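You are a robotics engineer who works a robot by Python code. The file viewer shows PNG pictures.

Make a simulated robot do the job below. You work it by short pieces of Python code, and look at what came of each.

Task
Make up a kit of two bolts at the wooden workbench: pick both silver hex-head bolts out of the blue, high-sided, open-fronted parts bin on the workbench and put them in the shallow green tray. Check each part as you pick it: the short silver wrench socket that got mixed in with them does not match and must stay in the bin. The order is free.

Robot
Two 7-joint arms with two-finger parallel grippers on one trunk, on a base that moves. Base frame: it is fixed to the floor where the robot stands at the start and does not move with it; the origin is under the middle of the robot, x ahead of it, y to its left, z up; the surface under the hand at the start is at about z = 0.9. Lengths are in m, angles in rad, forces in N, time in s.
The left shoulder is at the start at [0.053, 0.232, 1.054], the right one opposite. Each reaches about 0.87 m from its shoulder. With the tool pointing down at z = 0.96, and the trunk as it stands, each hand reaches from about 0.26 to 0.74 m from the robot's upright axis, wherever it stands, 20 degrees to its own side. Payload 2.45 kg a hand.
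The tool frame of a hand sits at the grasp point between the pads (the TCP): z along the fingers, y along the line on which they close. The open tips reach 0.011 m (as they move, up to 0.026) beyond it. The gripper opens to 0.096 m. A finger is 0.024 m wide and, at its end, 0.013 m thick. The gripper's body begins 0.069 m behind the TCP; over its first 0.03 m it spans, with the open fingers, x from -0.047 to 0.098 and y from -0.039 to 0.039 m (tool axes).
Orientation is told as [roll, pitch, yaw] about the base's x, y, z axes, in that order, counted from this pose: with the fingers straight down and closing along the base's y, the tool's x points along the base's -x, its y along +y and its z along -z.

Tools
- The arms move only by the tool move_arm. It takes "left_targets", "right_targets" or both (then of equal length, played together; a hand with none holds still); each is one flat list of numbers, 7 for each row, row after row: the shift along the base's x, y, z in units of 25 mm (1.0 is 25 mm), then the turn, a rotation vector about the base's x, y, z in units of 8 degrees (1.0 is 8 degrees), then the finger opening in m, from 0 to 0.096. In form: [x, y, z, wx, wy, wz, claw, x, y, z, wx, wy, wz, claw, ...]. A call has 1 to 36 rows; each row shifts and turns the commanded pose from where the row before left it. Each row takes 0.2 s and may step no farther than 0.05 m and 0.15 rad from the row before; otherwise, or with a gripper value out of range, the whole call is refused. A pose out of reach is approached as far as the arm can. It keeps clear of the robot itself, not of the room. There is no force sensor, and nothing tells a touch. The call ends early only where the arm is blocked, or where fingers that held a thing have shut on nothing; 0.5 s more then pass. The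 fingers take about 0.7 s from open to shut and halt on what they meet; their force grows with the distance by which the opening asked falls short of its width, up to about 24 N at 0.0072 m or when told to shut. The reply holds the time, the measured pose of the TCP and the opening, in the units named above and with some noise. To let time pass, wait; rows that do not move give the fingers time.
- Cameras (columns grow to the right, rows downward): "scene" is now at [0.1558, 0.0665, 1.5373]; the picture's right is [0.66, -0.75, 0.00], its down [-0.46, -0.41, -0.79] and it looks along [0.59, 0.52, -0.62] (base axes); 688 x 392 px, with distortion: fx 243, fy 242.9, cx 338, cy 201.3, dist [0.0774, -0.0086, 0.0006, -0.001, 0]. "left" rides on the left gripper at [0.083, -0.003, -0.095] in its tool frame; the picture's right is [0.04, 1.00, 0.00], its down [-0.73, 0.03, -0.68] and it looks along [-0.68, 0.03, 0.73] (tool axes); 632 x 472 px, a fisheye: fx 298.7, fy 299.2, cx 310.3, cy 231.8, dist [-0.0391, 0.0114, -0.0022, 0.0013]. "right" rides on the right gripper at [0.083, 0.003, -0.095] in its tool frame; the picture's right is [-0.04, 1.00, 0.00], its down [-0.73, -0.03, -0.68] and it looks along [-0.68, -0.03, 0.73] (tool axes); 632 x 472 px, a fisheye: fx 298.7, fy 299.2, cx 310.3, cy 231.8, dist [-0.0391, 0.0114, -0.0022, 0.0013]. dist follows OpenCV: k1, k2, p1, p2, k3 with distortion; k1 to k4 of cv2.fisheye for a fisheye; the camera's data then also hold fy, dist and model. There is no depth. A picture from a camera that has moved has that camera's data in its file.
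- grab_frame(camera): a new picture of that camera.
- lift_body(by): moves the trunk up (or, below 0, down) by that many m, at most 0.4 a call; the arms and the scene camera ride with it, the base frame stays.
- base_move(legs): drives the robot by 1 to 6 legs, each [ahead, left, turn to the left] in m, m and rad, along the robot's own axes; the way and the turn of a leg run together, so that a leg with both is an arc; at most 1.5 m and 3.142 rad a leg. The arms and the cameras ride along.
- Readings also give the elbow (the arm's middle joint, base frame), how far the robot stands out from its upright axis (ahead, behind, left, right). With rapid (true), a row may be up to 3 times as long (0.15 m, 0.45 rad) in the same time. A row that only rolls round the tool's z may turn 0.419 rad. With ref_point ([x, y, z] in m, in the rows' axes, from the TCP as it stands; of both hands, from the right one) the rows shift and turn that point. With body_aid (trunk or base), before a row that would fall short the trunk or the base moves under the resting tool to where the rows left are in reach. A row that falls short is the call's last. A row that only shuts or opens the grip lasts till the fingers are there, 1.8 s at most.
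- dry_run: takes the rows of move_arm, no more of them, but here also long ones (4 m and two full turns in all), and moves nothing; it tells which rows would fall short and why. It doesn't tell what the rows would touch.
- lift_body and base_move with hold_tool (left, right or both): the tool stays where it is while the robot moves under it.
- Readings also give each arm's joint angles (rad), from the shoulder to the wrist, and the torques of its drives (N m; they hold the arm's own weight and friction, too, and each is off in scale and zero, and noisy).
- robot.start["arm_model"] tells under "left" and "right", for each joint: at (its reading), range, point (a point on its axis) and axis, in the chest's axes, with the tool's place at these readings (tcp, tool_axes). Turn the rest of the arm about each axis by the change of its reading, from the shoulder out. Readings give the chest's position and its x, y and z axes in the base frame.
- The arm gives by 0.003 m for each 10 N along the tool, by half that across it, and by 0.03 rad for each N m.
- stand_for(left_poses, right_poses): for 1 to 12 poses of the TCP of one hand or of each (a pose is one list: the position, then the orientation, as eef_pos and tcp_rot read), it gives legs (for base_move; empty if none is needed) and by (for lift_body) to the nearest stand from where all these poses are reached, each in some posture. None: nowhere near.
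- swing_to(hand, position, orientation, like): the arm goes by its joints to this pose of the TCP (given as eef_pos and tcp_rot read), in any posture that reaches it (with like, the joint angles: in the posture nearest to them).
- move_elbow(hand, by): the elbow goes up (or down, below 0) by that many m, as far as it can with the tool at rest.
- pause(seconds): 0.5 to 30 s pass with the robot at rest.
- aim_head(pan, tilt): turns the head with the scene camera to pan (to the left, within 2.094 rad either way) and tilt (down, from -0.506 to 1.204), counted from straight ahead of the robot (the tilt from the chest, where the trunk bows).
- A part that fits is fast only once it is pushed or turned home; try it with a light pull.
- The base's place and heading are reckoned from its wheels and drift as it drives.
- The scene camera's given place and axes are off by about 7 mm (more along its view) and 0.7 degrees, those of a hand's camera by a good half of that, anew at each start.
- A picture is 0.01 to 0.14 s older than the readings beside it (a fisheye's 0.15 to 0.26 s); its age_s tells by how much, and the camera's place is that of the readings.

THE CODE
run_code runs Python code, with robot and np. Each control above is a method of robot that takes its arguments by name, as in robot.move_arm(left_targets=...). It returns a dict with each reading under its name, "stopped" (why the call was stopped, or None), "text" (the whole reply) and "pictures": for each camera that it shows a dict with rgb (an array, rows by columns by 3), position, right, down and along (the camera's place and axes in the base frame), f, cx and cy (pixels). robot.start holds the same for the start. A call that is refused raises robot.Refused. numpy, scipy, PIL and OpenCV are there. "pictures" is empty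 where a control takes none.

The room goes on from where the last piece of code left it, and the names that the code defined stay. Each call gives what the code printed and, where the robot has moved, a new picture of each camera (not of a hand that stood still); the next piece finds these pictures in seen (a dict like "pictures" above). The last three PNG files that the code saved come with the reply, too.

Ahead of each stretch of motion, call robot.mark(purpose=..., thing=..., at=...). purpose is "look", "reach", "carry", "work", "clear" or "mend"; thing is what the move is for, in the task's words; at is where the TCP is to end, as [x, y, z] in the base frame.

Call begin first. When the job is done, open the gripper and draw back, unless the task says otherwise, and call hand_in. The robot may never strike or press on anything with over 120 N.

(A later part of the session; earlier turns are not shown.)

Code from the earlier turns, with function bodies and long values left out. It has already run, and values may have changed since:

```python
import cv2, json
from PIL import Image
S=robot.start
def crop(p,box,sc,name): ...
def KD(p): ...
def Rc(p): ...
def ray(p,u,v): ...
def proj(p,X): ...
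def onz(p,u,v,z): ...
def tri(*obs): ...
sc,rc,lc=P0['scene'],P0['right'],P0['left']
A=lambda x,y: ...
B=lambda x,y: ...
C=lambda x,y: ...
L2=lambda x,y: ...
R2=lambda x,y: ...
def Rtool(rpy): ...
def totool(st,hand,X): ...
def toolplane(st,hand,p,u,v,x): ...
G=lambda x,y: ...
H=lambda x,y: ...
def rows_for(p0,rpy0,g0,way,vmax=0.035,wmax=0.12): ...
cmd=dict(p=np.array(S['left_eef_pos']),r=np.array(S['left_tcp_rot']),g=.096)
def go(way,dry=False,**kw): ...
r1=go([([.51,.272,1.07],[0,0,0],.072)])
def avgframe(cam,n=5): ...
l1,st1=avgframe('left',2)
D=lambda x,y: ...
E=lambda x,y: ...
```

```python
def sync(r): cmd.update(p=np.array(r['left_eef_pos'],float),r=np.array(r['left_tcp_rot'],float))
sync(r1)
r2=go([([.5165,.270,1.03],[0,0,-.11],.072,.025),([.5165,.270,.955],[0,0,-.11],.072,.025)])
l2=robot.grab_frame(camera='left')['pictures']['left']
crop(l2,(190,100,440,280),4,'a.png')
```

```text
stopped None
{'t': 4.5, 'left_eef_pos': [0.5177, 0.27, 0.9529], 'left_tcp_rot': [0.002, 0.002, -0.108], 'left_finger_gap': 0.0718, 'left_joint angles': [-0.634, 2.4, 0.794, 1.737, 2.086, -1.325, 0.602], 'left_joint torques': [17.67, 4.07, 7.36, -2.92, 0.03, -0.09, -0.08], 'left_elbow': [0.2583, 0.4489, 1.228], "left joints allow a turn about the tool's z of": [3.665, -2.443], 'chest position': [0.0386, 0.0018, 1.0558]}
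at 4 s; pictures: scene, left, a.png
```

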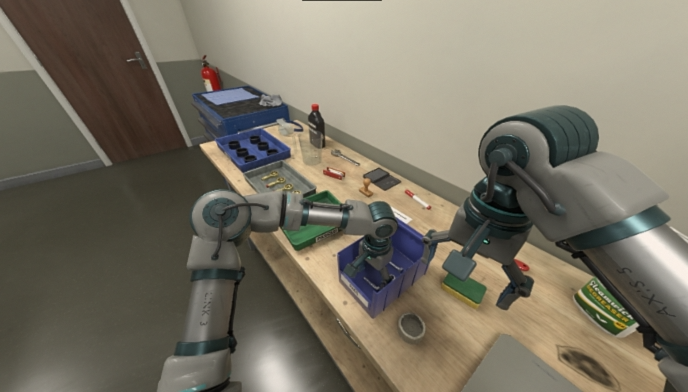

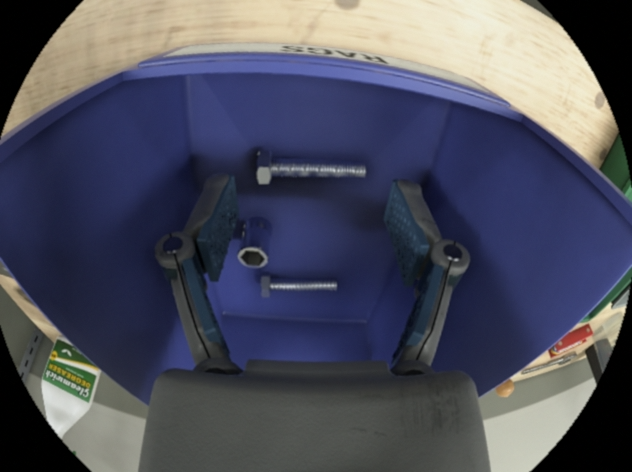

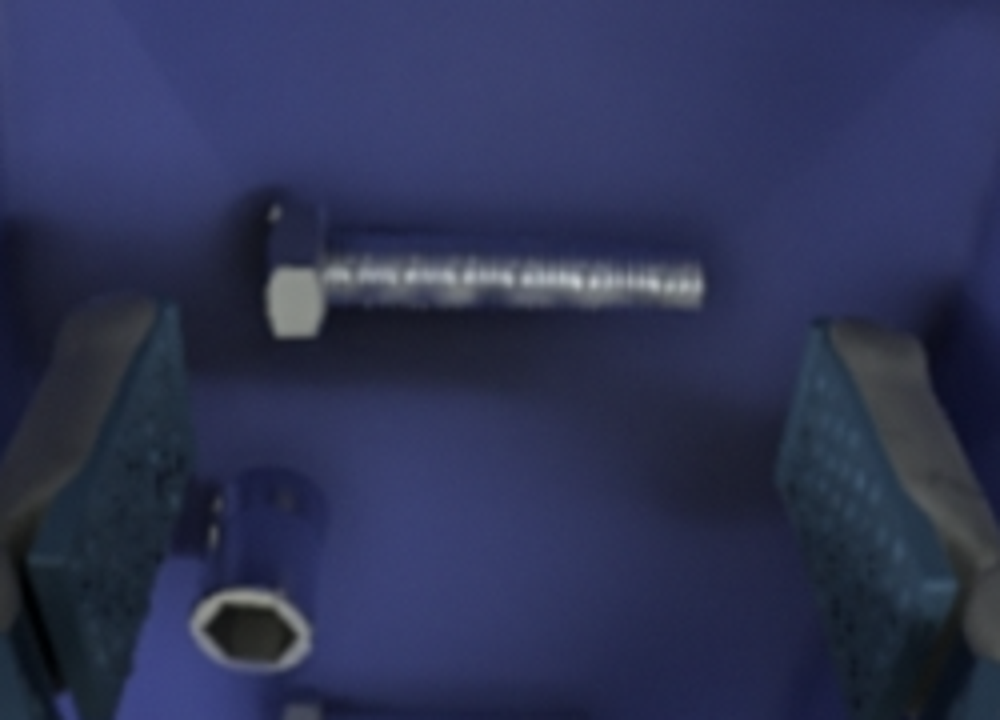

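```python
F=lambda x,y:(l2,190+x/4-.5,100+y/4-.5)
print('head top flat',tri(F(296,303),D(311,175)))
print('tip highlight',tri(F(704,285),D(733,217)))
print('socket top',tri(F(251,630),D(201,552)))
print('b2 tip',tri((l2,336.5,286.5),D(560,817)),'b2 head',tri((l2,265.5,287),D(207,782)))
print('floor BL',tri((l2,366,321.5),E(510,703)))
print('knot1',tri((l2,347,2),E(521,20),C(428,8)),'knot3',tri((l2,600.5,100),(l1,517,87),L2(133,88)))
for z in(.908,.911,.914):
    h=onz(*F(268,268),z+.002);t=onz(*F(704,274),z);print(z,h.round(4),t.round(4),np.linalg.norm(t-h).round(4),totool(r2,'left',h).round(4),totool(r2,'left',t).round(4))
crop(l2,(235,205,385,335),7,'a.png')
for n,(x,y,pl) in dict(tipL=(177,303,.012),tipLfar=(196,465,-.012),tipR=(812,321,.012),tipRfar=(777,478,-.012)).items():
    print(n,toolplane(r2,'left',*F(x,y),pl).round(4))
print(toolplane(S,'left',*C(570,140),.012),toolplane(S,'left',*C(610,308),-.012),toolplane(S,'left',*L2(567,173),.012),toolplane(S,'left',*L2(521,327),-.012))
```

```text
head top flat (array([0.516 , 0.2443, 0.911 ]), [0.0006, 0.0006])
tip highlight (array([0.5245, 0.301 , 0.8978]), [0.0, 0.0])
socket top (array([0.5656, 0.2303, 0.9242]), [0.0007, 0.0007])
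b2 tip (array([0.621 , 0.2826, 0.9079]), [0.0002, 0.0002]) b2 head (array([0.6138, 0.2282, 0.9112]), [0.0002, 0.0002])
floor BL (array([0.6922, 0.3126, 0.901 ]), [0.0002, 0.0002])
knot1 (array([0.4277, 0.2919, 0.8999]), [0.0004, 0.0004, 0.0005]) knot3 (array([0.4571, 0.479 , 0.9018]), [0.0014, 0.0021, 0.0008])
0.908 [0.5104 0.2406 0.91  ] [0.5165 0.2991 0.908 ] 0.0588 [ 0.004  -0.0301  0.0428] [0.0042 0.0287 0.045 ]
0.911 [0.5087 0.2414 0.913 ] [0.5147 0.2986 0.911 ] 0.0576 [ 0.0058 -0.0295  0.0399] [0.006 0.028 0.042]
0.914 [0.507  0.2421 0.916 ] [0.5129 0.2981 0.914 ] 0.0563 [ 0.0076 -0.029   0.0369] [0.0077 0.0273 0.039 ]
tipL [ 0.012  -0.0372  0.0214]
tipLfar [-0.012  -0.0374  0.0207]
tipR [0.012  0.0374 0.0223]
tipRfar [-0.012   0.0376  0.0216]
[ 0.012     -0.0504628  0.0106557] [-0.012      -0.04963105  0.00960729] [0.012      0.04734586 0.00979049] [-0.012       0.04813644  0.01033815]
at 4 s; pictures: a.png
```

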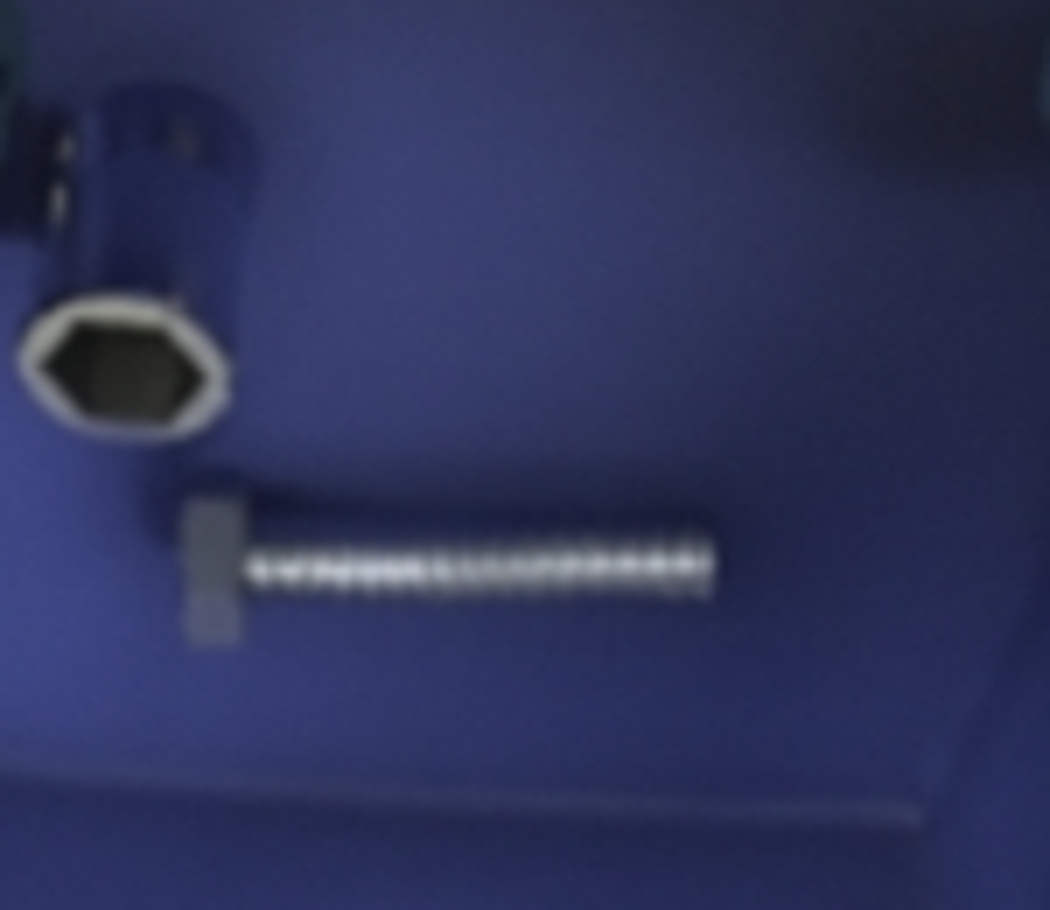

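```python
res=.001
xs=np.arange(.38,.85,res);ys=np.arange(-.1,.75,res)
XX,YY=np.meshgrid(xs,ys,indexing='ij')
def rect(p,z):
    uv=proj(p,np.c_[XX.ravel(),YY.ravel(),np.full(XX.size,z)]).astype(np.float32)
    return cv2.remap(p['rgb'],uv[:,0].reshape(XX.shape),uv[:,1].reshape(XX.shape),cv2.INTER_CUBIC)
views=dict(l0=lc,l1=l1,l2=l2,r0=rc,sc=sc)
RI={k:rect(p,.9) for k,p in views.items()}
Image.fromarray(np.vstack([np.hstack([RI['l0'],RI['l1']]),np.hstack([RI['l2'],RI['r0']])])).save('a.png')
```

```text
at 4 s; pictures: a.png
```

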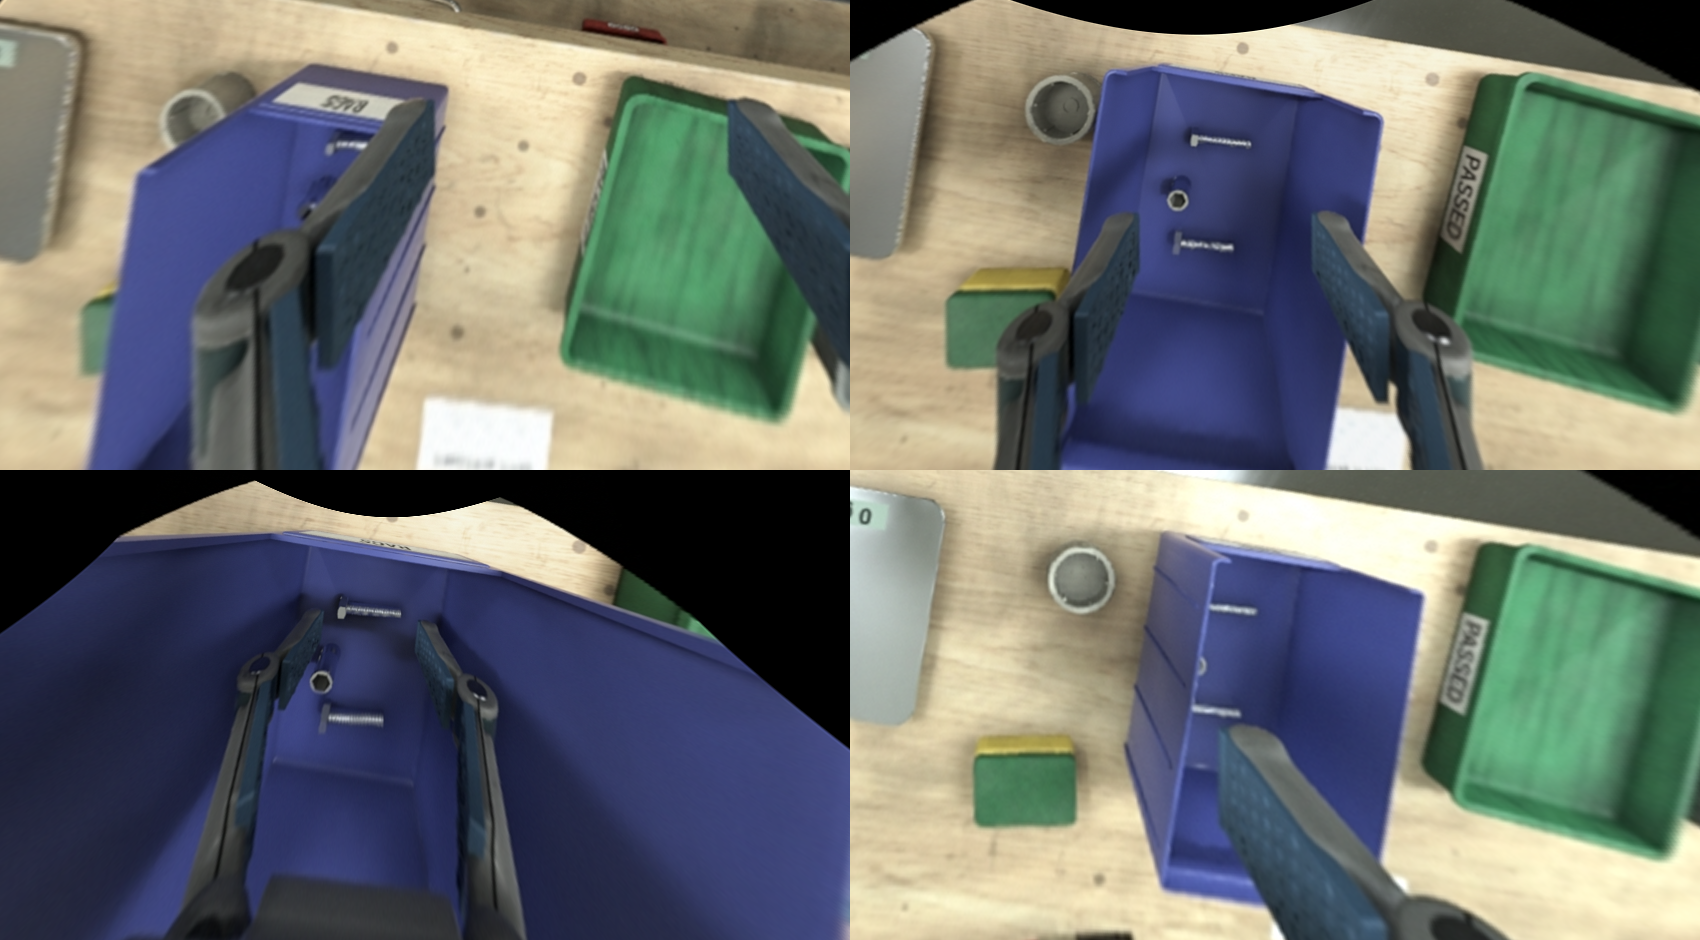

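```python
def rect2(p,z,x0,x1,y0,y1,res,grid=.01,gain=1.6):
    xs=np.arange(x0,x1,res);ys=np.arange(y0,y1,res);X,Y=np.meshgrid(xs,ys,indexing='ij')
    uv=proj(p,np.c_[X.ravel(),Y.ravel(),np.full(X.size,z)]).astype(np.float32)
    im=cv2.remap(p['rgb'],uv[:,0].reshape(X.shape),uv[:,1].reshape(X.shape),cv2.INTER_CUBIC)
    im=np.clip(im*gain,0,255).astype(np.uint8)
    n=int(round(grid/res))
    for i in range(0,im.shape[0],n):
        for j in range(0,im.shape[1],n): cv2.circle(im,(j,i),1,(255,255,0),-1)
    return im
ims=[rect2(p,.904,.45,.59,.18,.36,.00025) for p in (lc,l1,l2,rc)]
Image.fromarray(np.vstack([np.hstack(ims[:2]),np.hstack(ims[2:])])).save('a.png')
```

```text
at 4 s; pictures: a.png
```

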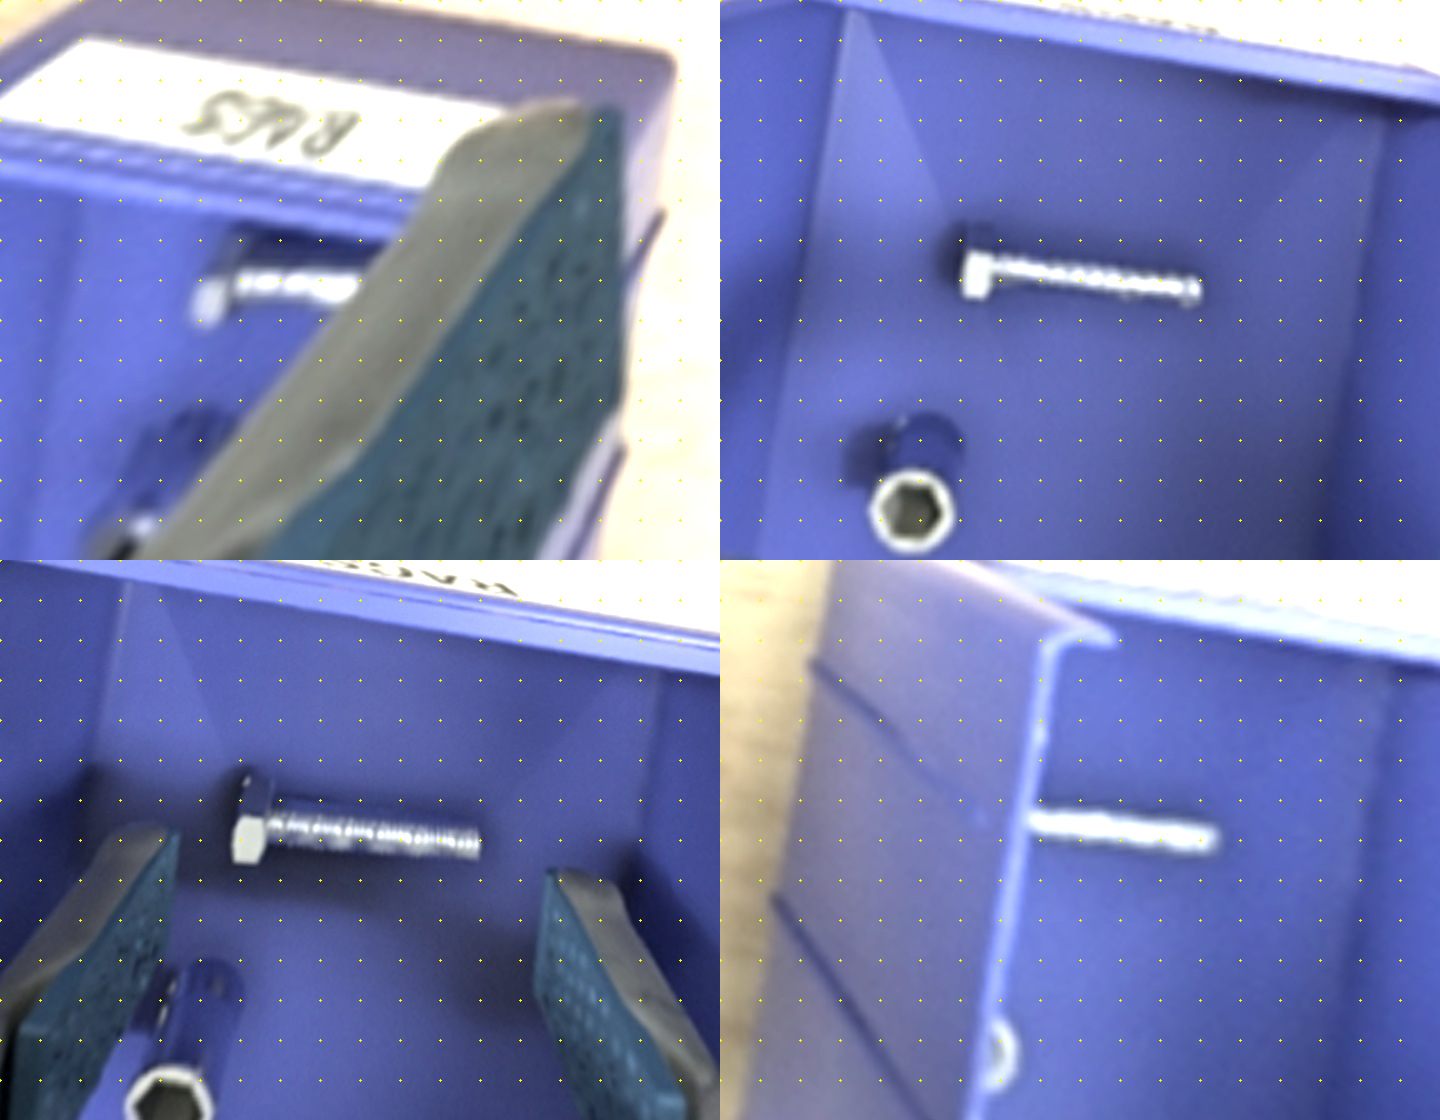

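```python
sync(r2)
r3=go([([.5138,.2699,.9285],[0,0,-.106],.072,.013)])
l3=robot.grab_frame(camera='left')['pictures']['left']
crop(l3,(190,130,440,310),4,'a.png')
```

```text
stopped None
{'t': 5.2, 'left_eef_pos': [0.5132, 0.2699, 0.9288], 'left_tcp_rot': [-0.004, -0.005, -0.11], 'left_finger_gap': 0.0718, 'left_joint angles': [-0.658, 2.384, 0.771, 1.78, 2.051, -1.265, 0.623], 'left_joint torques': [16.76, 4.43, 7.15, -2.96, -0.1, -0.01, -0.04], 'left_elbow': [0.2606, 0.4542, 1.2209], "left joints allow a turn about the tool's z of": [3.665, -2.443], 'chest position': [0.0385, 0.0019, 1.0558]}
at 5 s; pictures: scene, left, a.png
```

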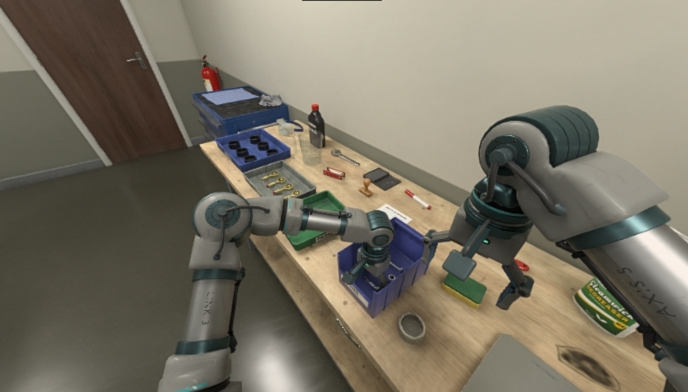

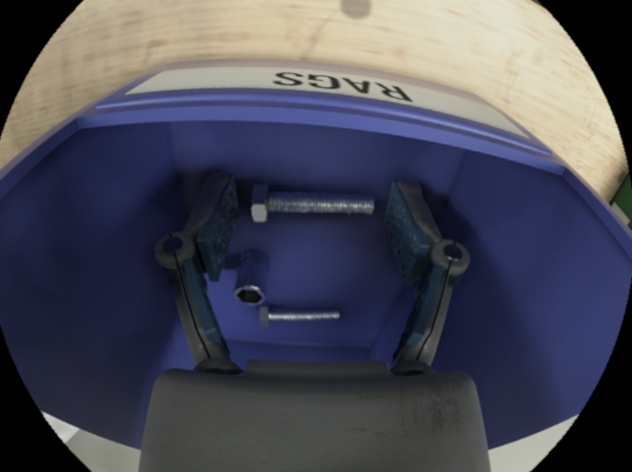

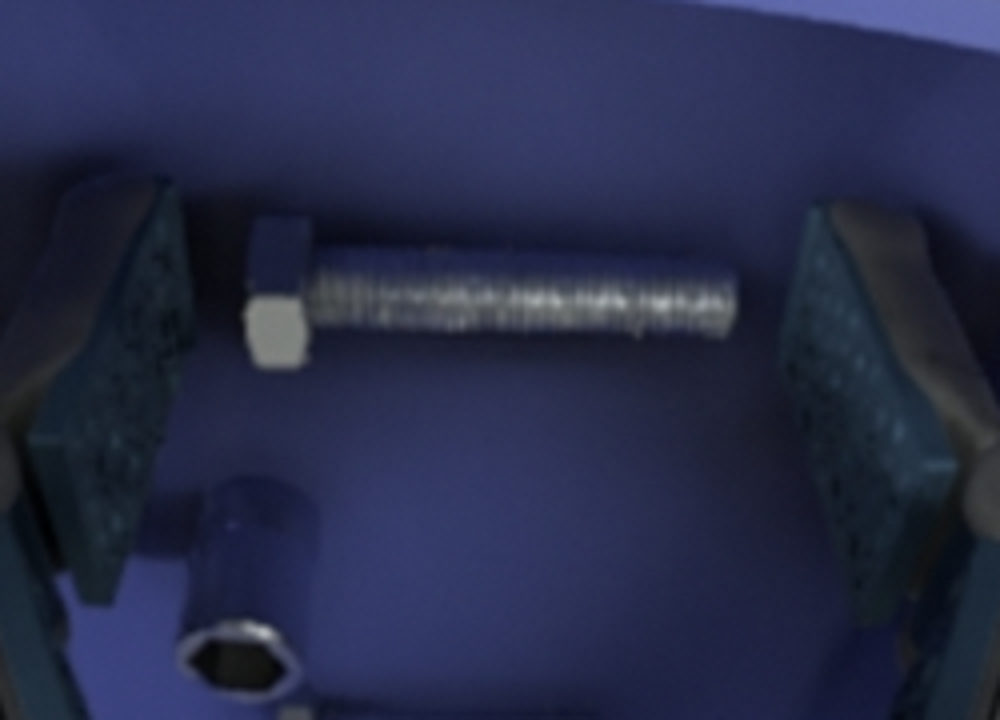

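```python
r4=robot.move_arm(left_targets=[0,0,0,0,0,0,.046])
print(r4['text'])
l4=robot.grab_frame(camera='left')['pictures']['left']
crop(l4,(190,130,440,310),4,'a.png')
```

```text
t: 6.0
left_eef_pos: [0.5135, 0.2701, 0.929]
left_tcp_rot: [-0.006, -0.005, -0.11]
left_finger_gap: 0.0574
left_joint angles: [-0.66, 2.382, 0.773, 1.778, 2.053, -1.267, 0.621]
left_joint torques: [17.25, 4.69, 7.19, -3.13, 0.05, -0.1, -0.08]
left_elbow: [0.2606, 0.4542, 1.2209]
right_eef_pos: [0.4456, 0.0778, 1.216]
right_tcp_rot: [-0.001, 0.002, -0.001]
right_finger_gap: 0.0958
right_joint angles: [2.433, -0.086, -1.447, 0.916, -1.004, 2.009, -1.967]
right_joint torques: [13.94, 6.77, 5.42, -3.82, 0.13, 0.21, -0.21]
right_elbow: [0.3107, -0.1716, 1.2759]
left joints allow a turn about the tool's z of: [3.665, -2.443]
trunk travel left (down, up): [-0.223, 0.343]
robot x, y, heading: [-0.0019, 0.0039, -0.003]
stands out: [0.566, 0.311, 0.538, 0.29]
chest position: [0.0385, 0.0017, 1.0558]
chest axes: [[0.9868, -0.0004, -0.1617], [0.0, 1.0, -0.0024], [0.1617, 0.0024, 0.9868]]
head pan, tilt: [0.721, 0.658]
at 6 s; pictures: scene, left, a.png
```

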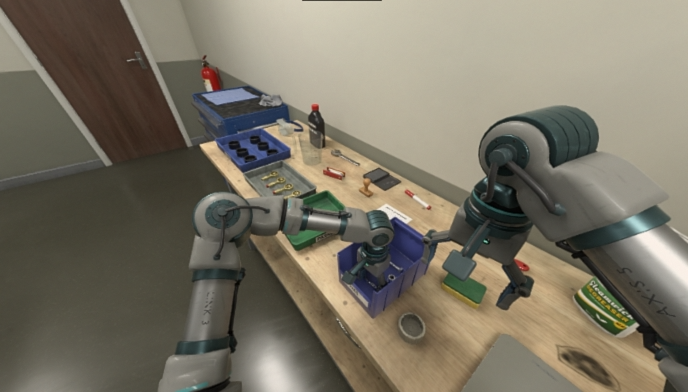

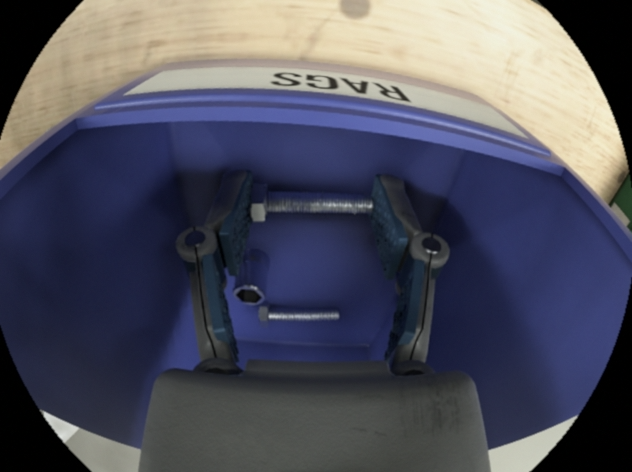

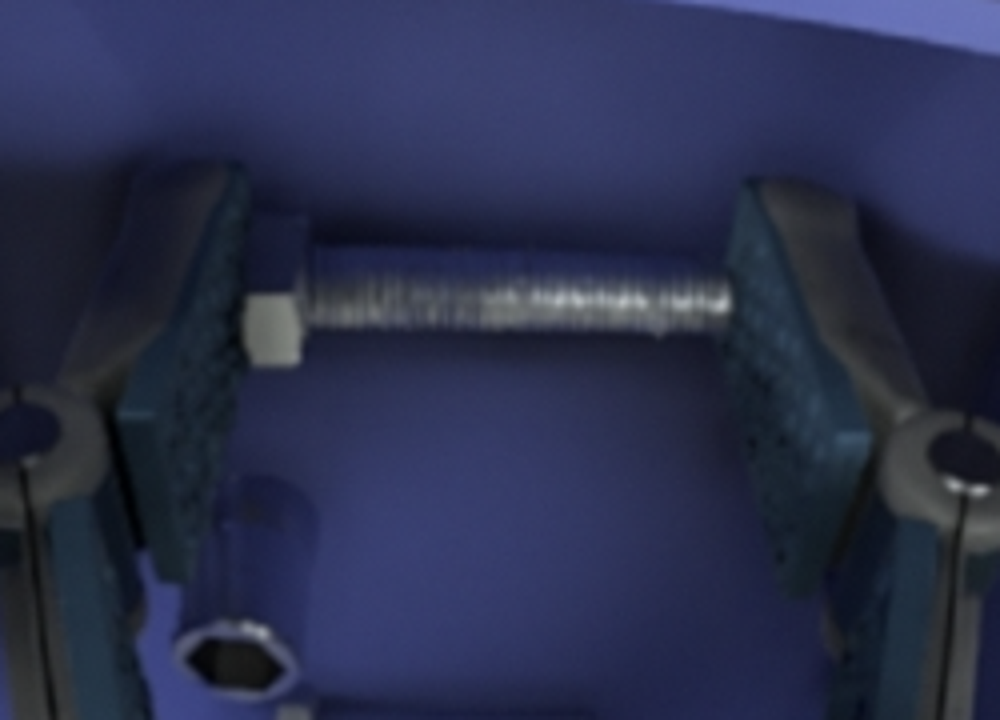

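```python
def smooth(pts,rpy0,rpy1,gap,rad=.035,step=.032,t0=0.,t1=1.):
    """polyline with rounded corners -> waypoints, eased at both ends; turn between fractions t0..t1"""
    pts=[np.array(p,float) for p in pts]; P=[pts[0]]
    for a,b,c in zip(pts,pts[1:],pts[2:]):
        ra=min(rad,np.linalg.norm(b-a)/2);rb=min(rad,np.linalg.norm(c-b)/2)
        s=b+(a-b)/np.linalg.norm(a-b)*ra;e=b+(c-b)/np.linalg.norm(c-b)*rb
        P+=[(1-t)**2*s+2*t*(1-t)*b+t*t*e for t in np.linspace(0,1,12)]
    P=np.array(P+[pts[-1]]);d=np.r_[0,np.cumsum(np.linalg.norm(np.diff(P,axis=0),axis=1))]
    n=int(np.ceil(d[-1]/step))+2;w=np.ones(n);w[[0,-1]]=.35;w[[1,-2]]=.7
    f=np.cumsum(w)/w.sum();way=[]
    for x in f:
        k=np.clip((x-t0)/(t1-t0),0,1);k=k*k*(3-2*k)
        way.append(([np.interp(x*d[-1],d,P[:,i]) for i in range(3)],np.array(rpy0)*(1-k)+np.array(rpy1)*k,gap,.05))
    return way
sync(r4)
way=smooth([cmd['p'],[.5135,.27,1.095],[.545,.56,1.085],[.55,.585,.975]],cmd['r'],[0,0,-.11],.046,rad=.045)
print(go(way+[([.55,.585,.93],[0,0,-.11],.046)],dry=True))
```

```text
every row is in reach
at 6 s; pictures: scene
```

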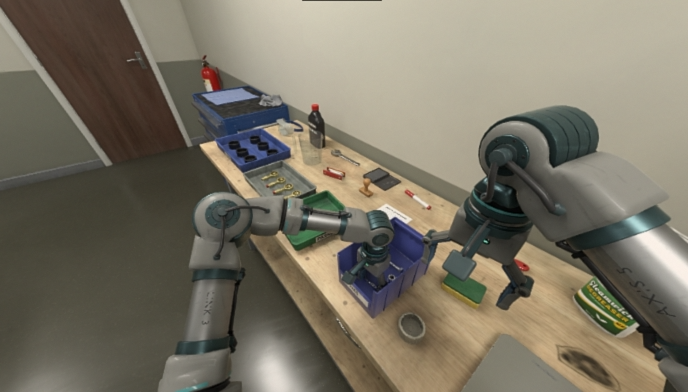

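```python
robot.mark(purpose='carry',thing='first bolt to the shallow green tray',at=[.55,.585,.93])
way=smooth([cmd['p'],[.5135,.27,1.095],[.548,.575,1.08],[.55,.585,.96]],cmd['r'],[0,0,-.11],.046,rad=.045)
r5=go(way)
l5=robot.grab_frame(camera='left')['pictures']['left']
crop(l5,(190,130,440,310),4,'a.png')
```

```text
stopped None
{'t': 10.9, 'left_eef_pos': [0.5485, 0.5856, 0.9607], 'left_tcp_rot': [0.006, -0.003, -0.113], 'left_finger_gap': 0.0574, 'left_joint angles': [-0.763, 2.169, 0.745, 0.969, 1.995, -1.553, -0.265], 'left_joint torques': [17.46, 9.37, 6.35, -2.99, 0.04, -0.24, -0.07], 'left_elbow': [0.2343, 0.5033, 1.1612], "left joints allow a turn about the tool's z of": [2.618, -3.316], 'chest position': [0.0385, 0.0038, 1.0558]}
at 11 s; pictures: scene, left, a.png
```

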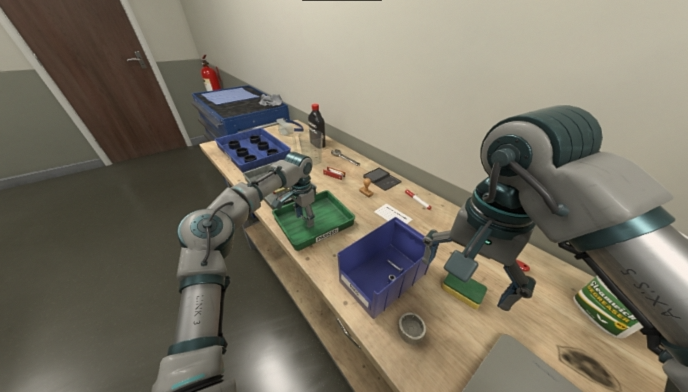

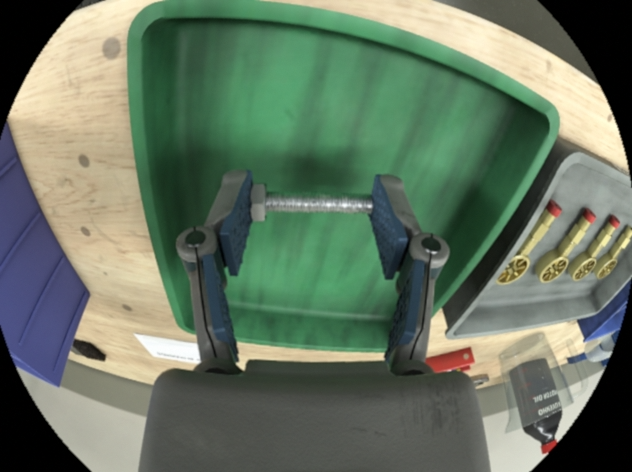

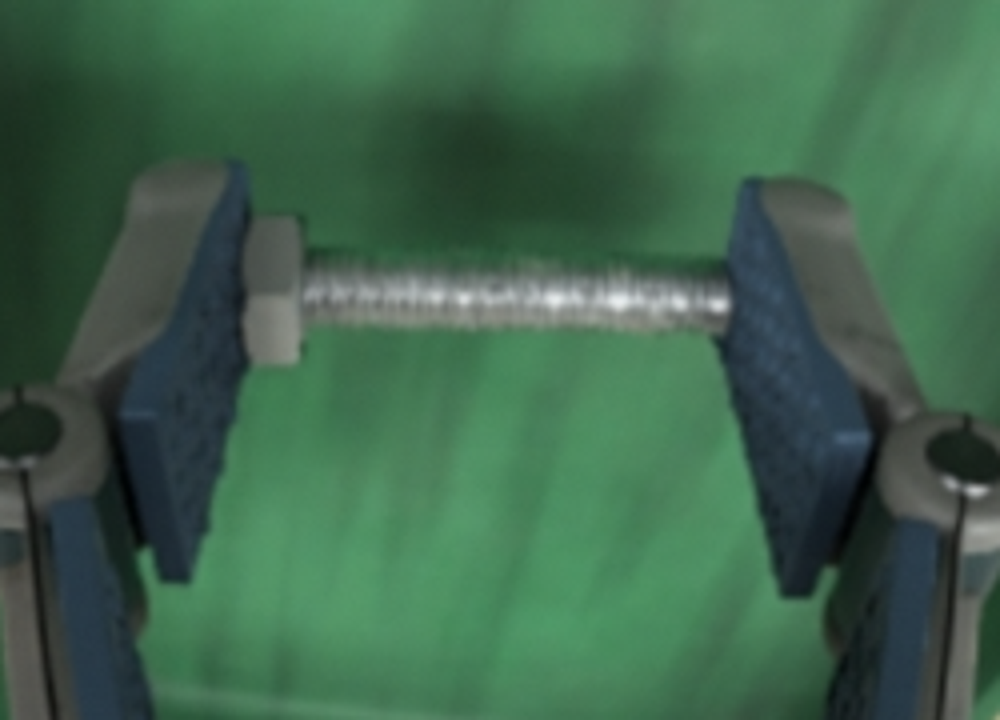

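```python
def patch(p,z,x0,x1,y0,y1,res=.001):
    X,Y=np.meshgrid(np.arange(x0,x1,res),np.arange(y0,y1,res),indexing='ij')
    uv=proj(p,np.c_[X.ravel(),Y.ravel(),np.full(X.size,z)]).astype(np.float32)
    g=cv2.remap(p['rgb'][...,1].astype(np.float32),uv[:,0].reshape(X.shape),uv[:,1].reshape(X.shape),cv2.INTER_CUBIC)
    g=cv2.GaussianBlur(g,(0,0),1.5)-cv2.GaussianBlur(g,(0,0),7);g=g[4:-4,4:-4];return (g-g.mean())/g.std()
zs=np.arange(.89,.925,.0005)
for n,a,b,box in [('l0l1',lc,l1,(.54,.67,.53,.62)),('l0l5',lc,l5,(.52,.555,.54,.62)),('l1l5',l1,l5,(.49,.55,.57,.66)),('knot l0l1',lc,l1,(.44,.48,.46,.5)),('knot l1l5',l5,l1,(.44,.48,.46,.5)),('knot l0l5',l5,lc,(.44,.48,.46,.5))]:
    c=[(patch(a,z,*box)*patch(b,z,*box)).mean() for z in zs];print(n,zs[np.argmax(c)].round(4),max(c))
```

```text
l0l1 0.9115 0.88758576
l0l5 0.9035 0.6373904
l1l5 0.909 0.8564919
knot l0l1 0.902 0.8740097
knot l1l5 0.9025 0.86890197
knot l0l5 0.9 0.81188965
at 11 s; pictures: none, as the robot has not moved
```

```python
sync(r5)
r6=go([([.549,.5855,.939],[0,0,-.11],.046,.025),([.549,.5855,.931],[0,0,-.11],.046)])
robot.mark(purpose='clear',thing='first bolt in the green tray',at=[.549,.585,.931])
r7=robot.move_arm(left_targets=[0,0,0,0,0,0,.072]);print(r7['left_eef_pos'],r7['left_finger_gap'])
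l7=robot.grab_frame(camera='left')['pictures']['left']
crop(l7,(190,130,440,310),4,'a.png')
K2=lambda x,y:(l2,235+x/7-.5,205+y/7-.5)
print(onz(*K2(185,562),.912),onz(*K2(715,556),.909),onz(*D(187,775),.912),onz(*D(560,810),.909))
print('ledge',onz(*E(530,937),1.026),onz(*E(125,882),1.026))
```

```text
stopped None
{'t': 11.8, 'left_eef_pos': [0.5497, 0.5853, 0.9313], 'left_tcp_rot': [-0.002, 0.005, -0.112], 'left_finger_gap': 0.0574, 'left_joint angles': [-0.812, 2.155, 0.742, 0.988, 2.002, -1.503, -0.26], 'left_joint torques': [17.77, 9.26, 6.23, -2.26, -0.06, -0.1, -0.05], 'left_elbow': [0.2377, 0.5089, 1.1529], "left joints allow a turn about the tool's z of": [2.618, -3.316], 'chest position': [0.0384, 0.0038, 1.0558]}
[0.5501, 0.5854, 0.9313] 0.0726
[0.60968154 0.22523146 0.912     ] [0.61621059 0.28247099 0.909     ] [0.61204303 0.22546506 0.912     ] [0.61885018 0.28258936 0.909     ]
ledge [0.67229789 0.30906292 1.026     ] [0.64967076 0.18402865 1.026     ]
at 12 s; pictures: scene, left, a.png
```

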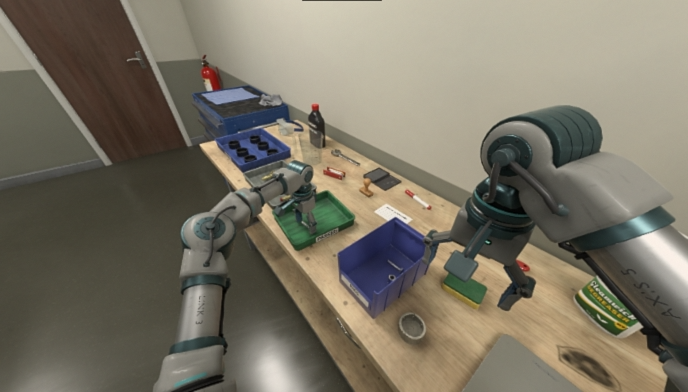

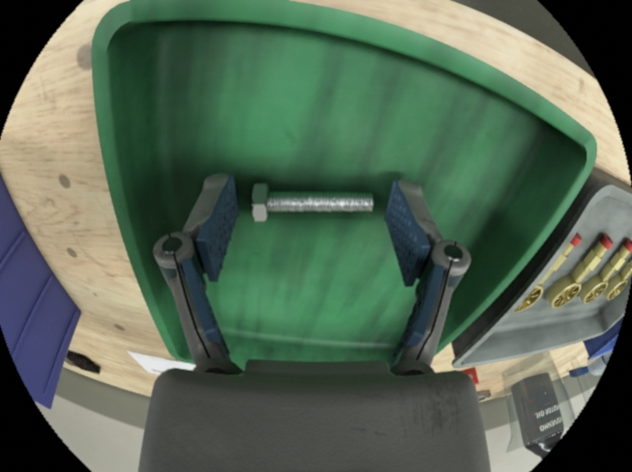

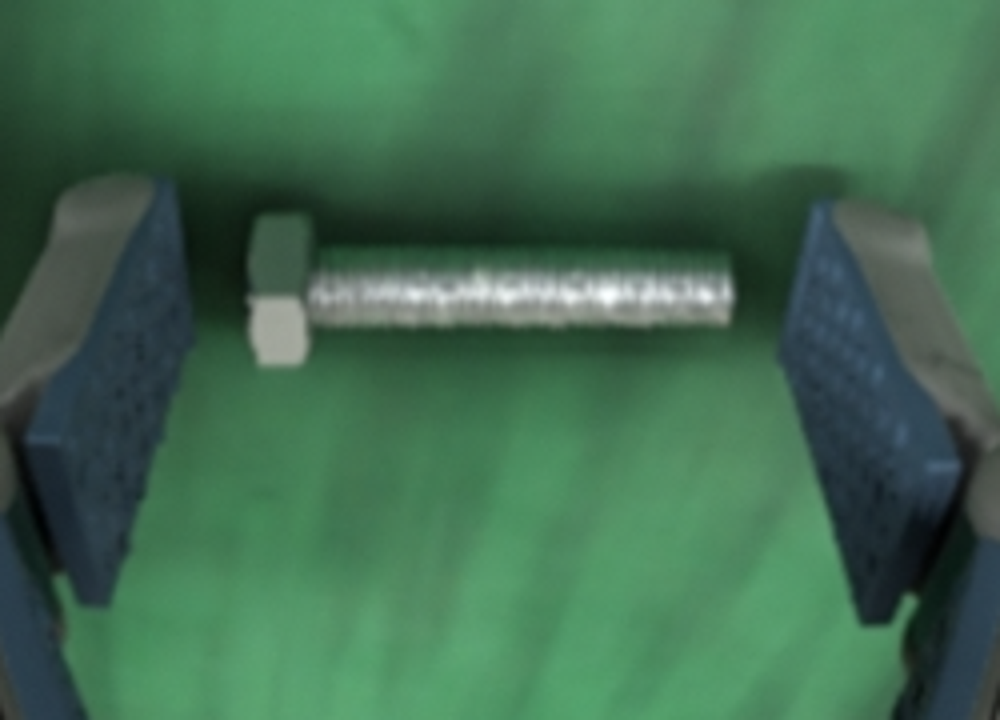

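```python
rp2=[0,-.17,-.115];zt=Rtool(rp2)[:,2]
g2=np.array([.6115,.2542,.9299])
sync(r7)
way=smooth([cmd['p'],[.55,.58,1.08],g2-.168*zt,g2-.028*zt],cmd['r'],rp2,.072,rad=.045,step=.034,t0=.1,t1=.7)
t=go(way+[(g2,rp2,.072)],dry=True);print(t)
if 'every row' in t:
    robot.mark(purpose='reach',thing='second silver hex-head bolt in the blue bin',at=[float(x) for x in g2])
    r8=go(way)
    l8=robot.grab_frame(camera='left')['pictures']['left']
    crop(l8,(190,100,440,280),4,'a.png')
```

```text
every row is in reach
stopped None
{'t': 17.3, 'left_eef_pos': [0.6069, 0.2536, 0.9575], 'left_tcp_rot': [0.005, -0.174, -0.117], 'left_finger_gap': 0.0726, 'left_joint angles': [-0.82, 2.473, 0.974, 1.499, 1.941, -1.272, 0.562], 'left_joint torques': [19.45, 3.99, 7.31, -3.25, 0.0, -0.01, -0.09], 'left_elbow': [0.2967, 0.4271, 1.1994], "left joints allow a turn about the tool's z of": [3.491, -2.443], 'chest position': [0.0387, 0.0027, 1.0562]}
at 17 s; pictures: scene, left, a.png
```

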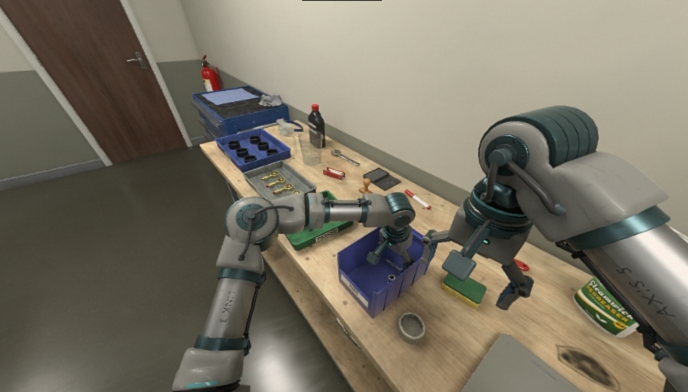

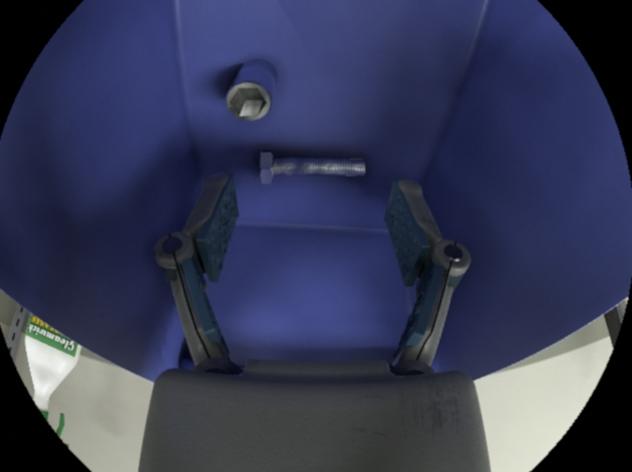

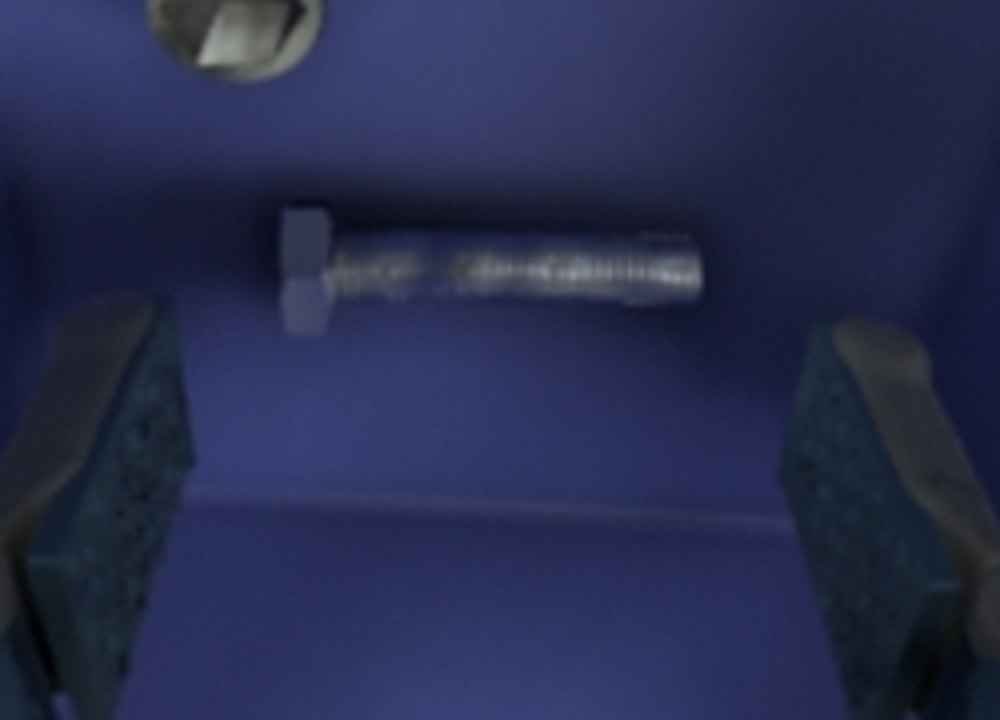

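```python
M=lambda x,y:(l8,190+x/4-.5,100+y/4-.5)
h=onz(*M(281,270),.911);t=onz(*M(703,270),.908);print(h,t,np.linalg.norm(t-h),np.arctan2(-(t-h)[0],(t-h)[1]))
c=(h+t)/2;yaw=float(np.arctan2(-(t-h)[0],(t-h)[1]))
rp2=[0,-.17,yaw];zt=Rtool(rp2)[:,2]
g2=np.array([c[0]+.002,c[1]-.0002,.9063])-.0237*zt;print(g2)
assert np.linalg.norm(g2-[.6115,.2542,.9299])<.006 and abs(yaw+.115)<.06
sync(r8)
r9=go([(g2,rp2,.072,.015)])
l9=robot.grab_frame(camera='left')['pictures']['left']
crop(l9,(190,130,440,310),4,'a.png')
```

```text
[0.61053955 0.22424814 0.911     ] [0.61739181 0.28257382 0.908     ] 0.0588033837953938 -0.11694661944267852
[0.61198345 0.25367882 0.92965836]
stopped None
{'t': 18.0, 'left_eef_pos': [0.6122, 0.2533, 0.9298], 'left_tcp_rot': [-0.001, -0.166, -0.118], 'left_finger_gap': 0.0726, 'left_joint angles': [-0.869, 2.482, 0.958, 1.487, 1.929, -1.227, 0.557], 'left_joint torques': [20.32, 2.59, 7.33, -2.53, -0.12, 0.19, -0.03], 'left_elbow': [0.3069, 0.4224, 1.1861], "left joints allow a turn about the tool's z of": [3.491, -2.443], 'chest position': [0.0389, 0.0027, 1.0562]}
at 18 s; pictures: scene, left, a.png
```

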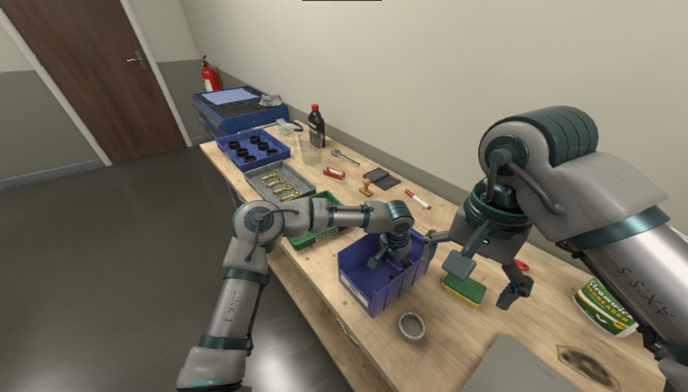

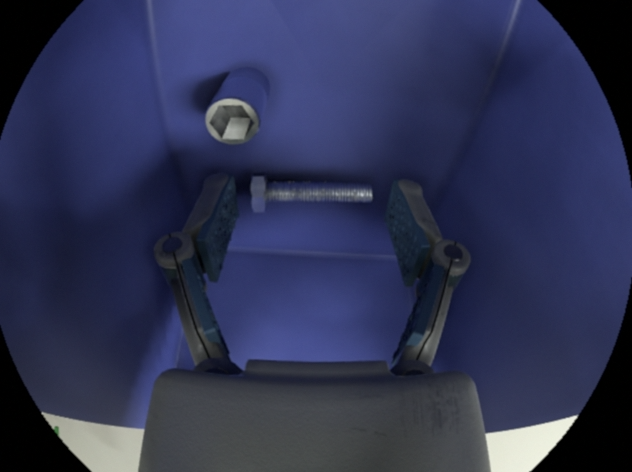

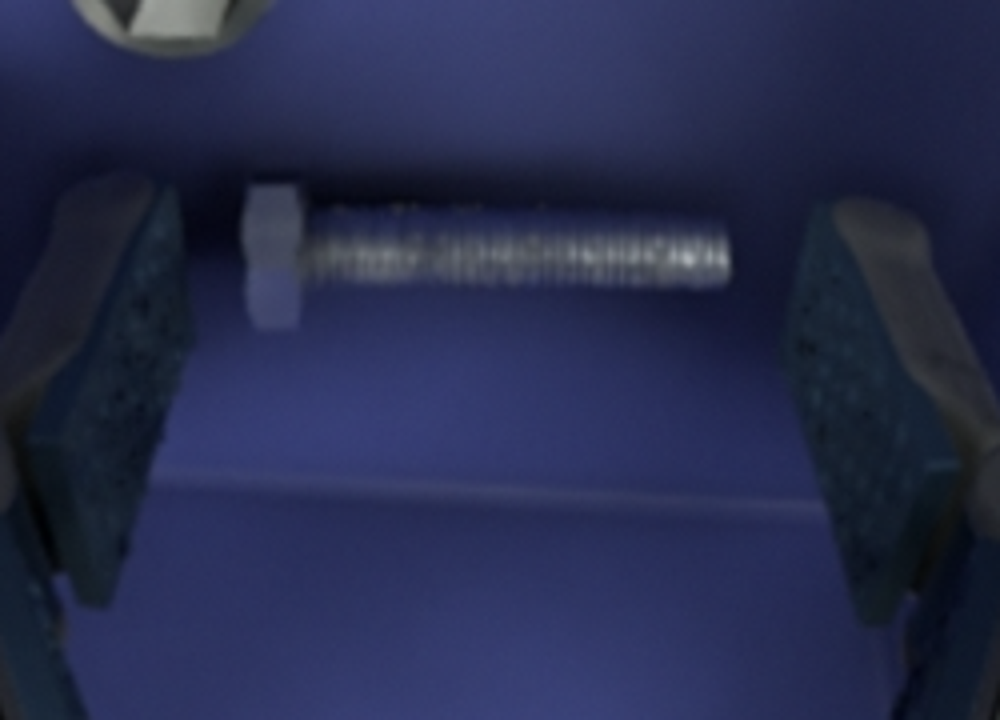

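```python
r10=robot.move_arm(left_targets=[0,0,0,0,0,0,.046])
print(r10['stopped'],r10['left_eef_pos'],r10['left_tcp_rot'],r10['left_finger_gap'],r10['left_joint torques'])
l10=robot.grab_frame(camera='left')['pictures']['left']
crop(l10,(190,130,440,310),4,'a.png')
sync(r10)
p2=np.array([.597,.578,.9322])
way=smooth([cmd['p'],cmd['p']-.168*zt,[.585,.57,1.08],p2+[0,0,.02]],cmd['r'],rp2,.046,rad=.045)
print(go(way+[(p2,rp2,.046)],dry=True))
```

```text
None [0.6118, 0.2529, 0.9302] [-0.003, -0.166, -0.118] 0.0576 [20.25, 3.41, 7.28, -3.12, -0.13, 0.03, -0.08]
every row is in reach
at 19 s; pictures: scene, left, a.png
```

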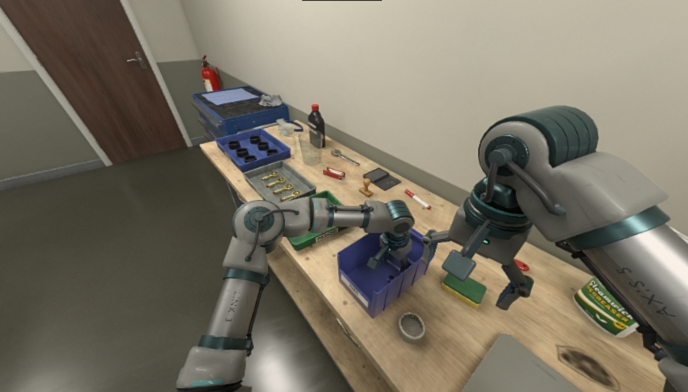

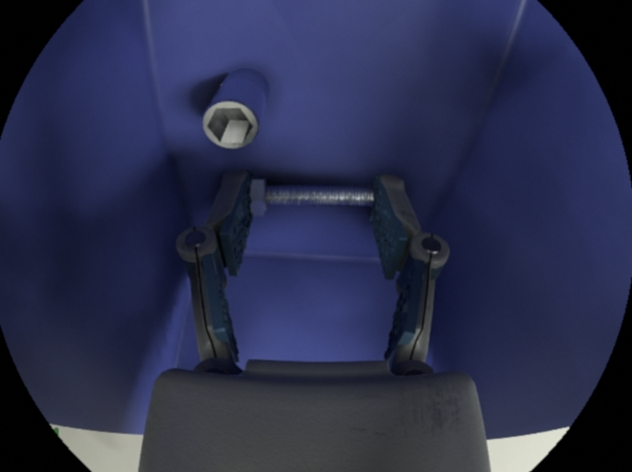

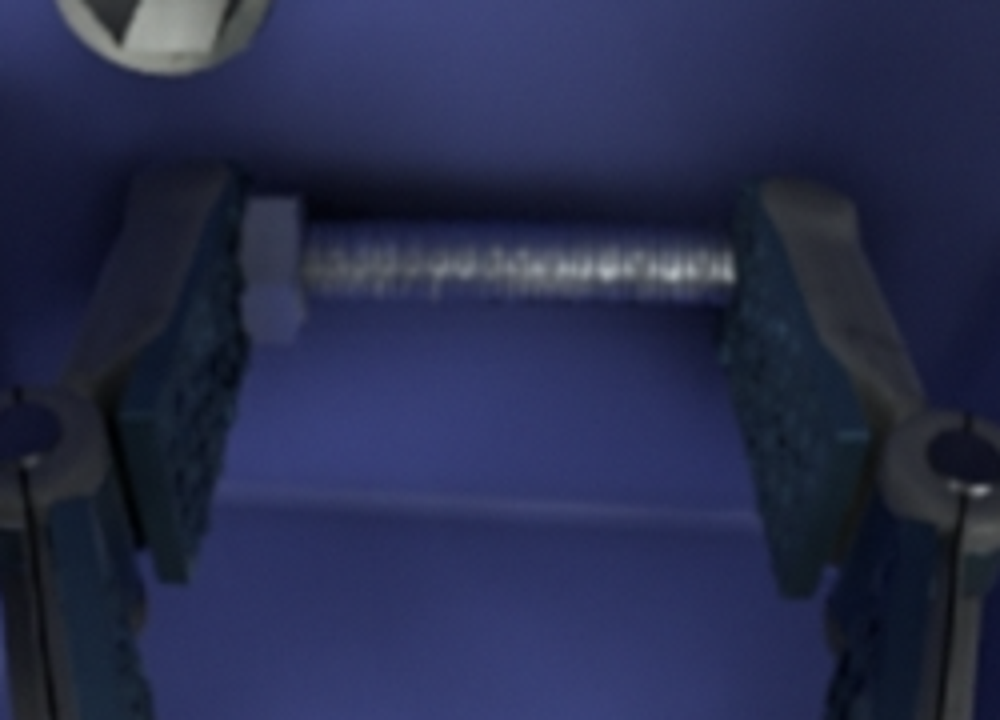

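```python
p2=np.array([.597,.578,.9325])
robot.mark(purpose='carry',thing='second bolt to the shallow green tray',at=[float(x) for x in p2])
way=smooth([cmd['p'],cmd['p']-.168*zt,[.588,.572,1.08],p2+[0,0,.005]],cmd['r'],rp2,.046,rad=.045)+[(p2,rp2,.046)]
r11=go(way)
l11=robot.grab_frame(camera='left')['pictures']['left']
crop(l11,(190,100,440,280),4,'a.png')
```

```text
stopped None
{'t': 24.4, 'left_eef_pos': [0.5989, 0.5807, 0.932], 'left_tcp_rot': [-0.001, -0.17, -0.117], 'left_finger_gap': 0.0576, 'left_joint angles': [-0.929, 2.164, 0.934, 0.908, 1.96, -1.389, -0.279], 'left_joint torques': [18.43, 7.0, 6.17, -2.48, 0.14, 0.02, -0.1], 'left_elbow': [0.2495, 0.5028, 1.1371], "left joints allow a turn about the tool's z of": [2.618, -3.316], 'chest position': [0.0376, 0.0034, 1.0557]}
at 24 s; pictures: scene, left, a.png
```

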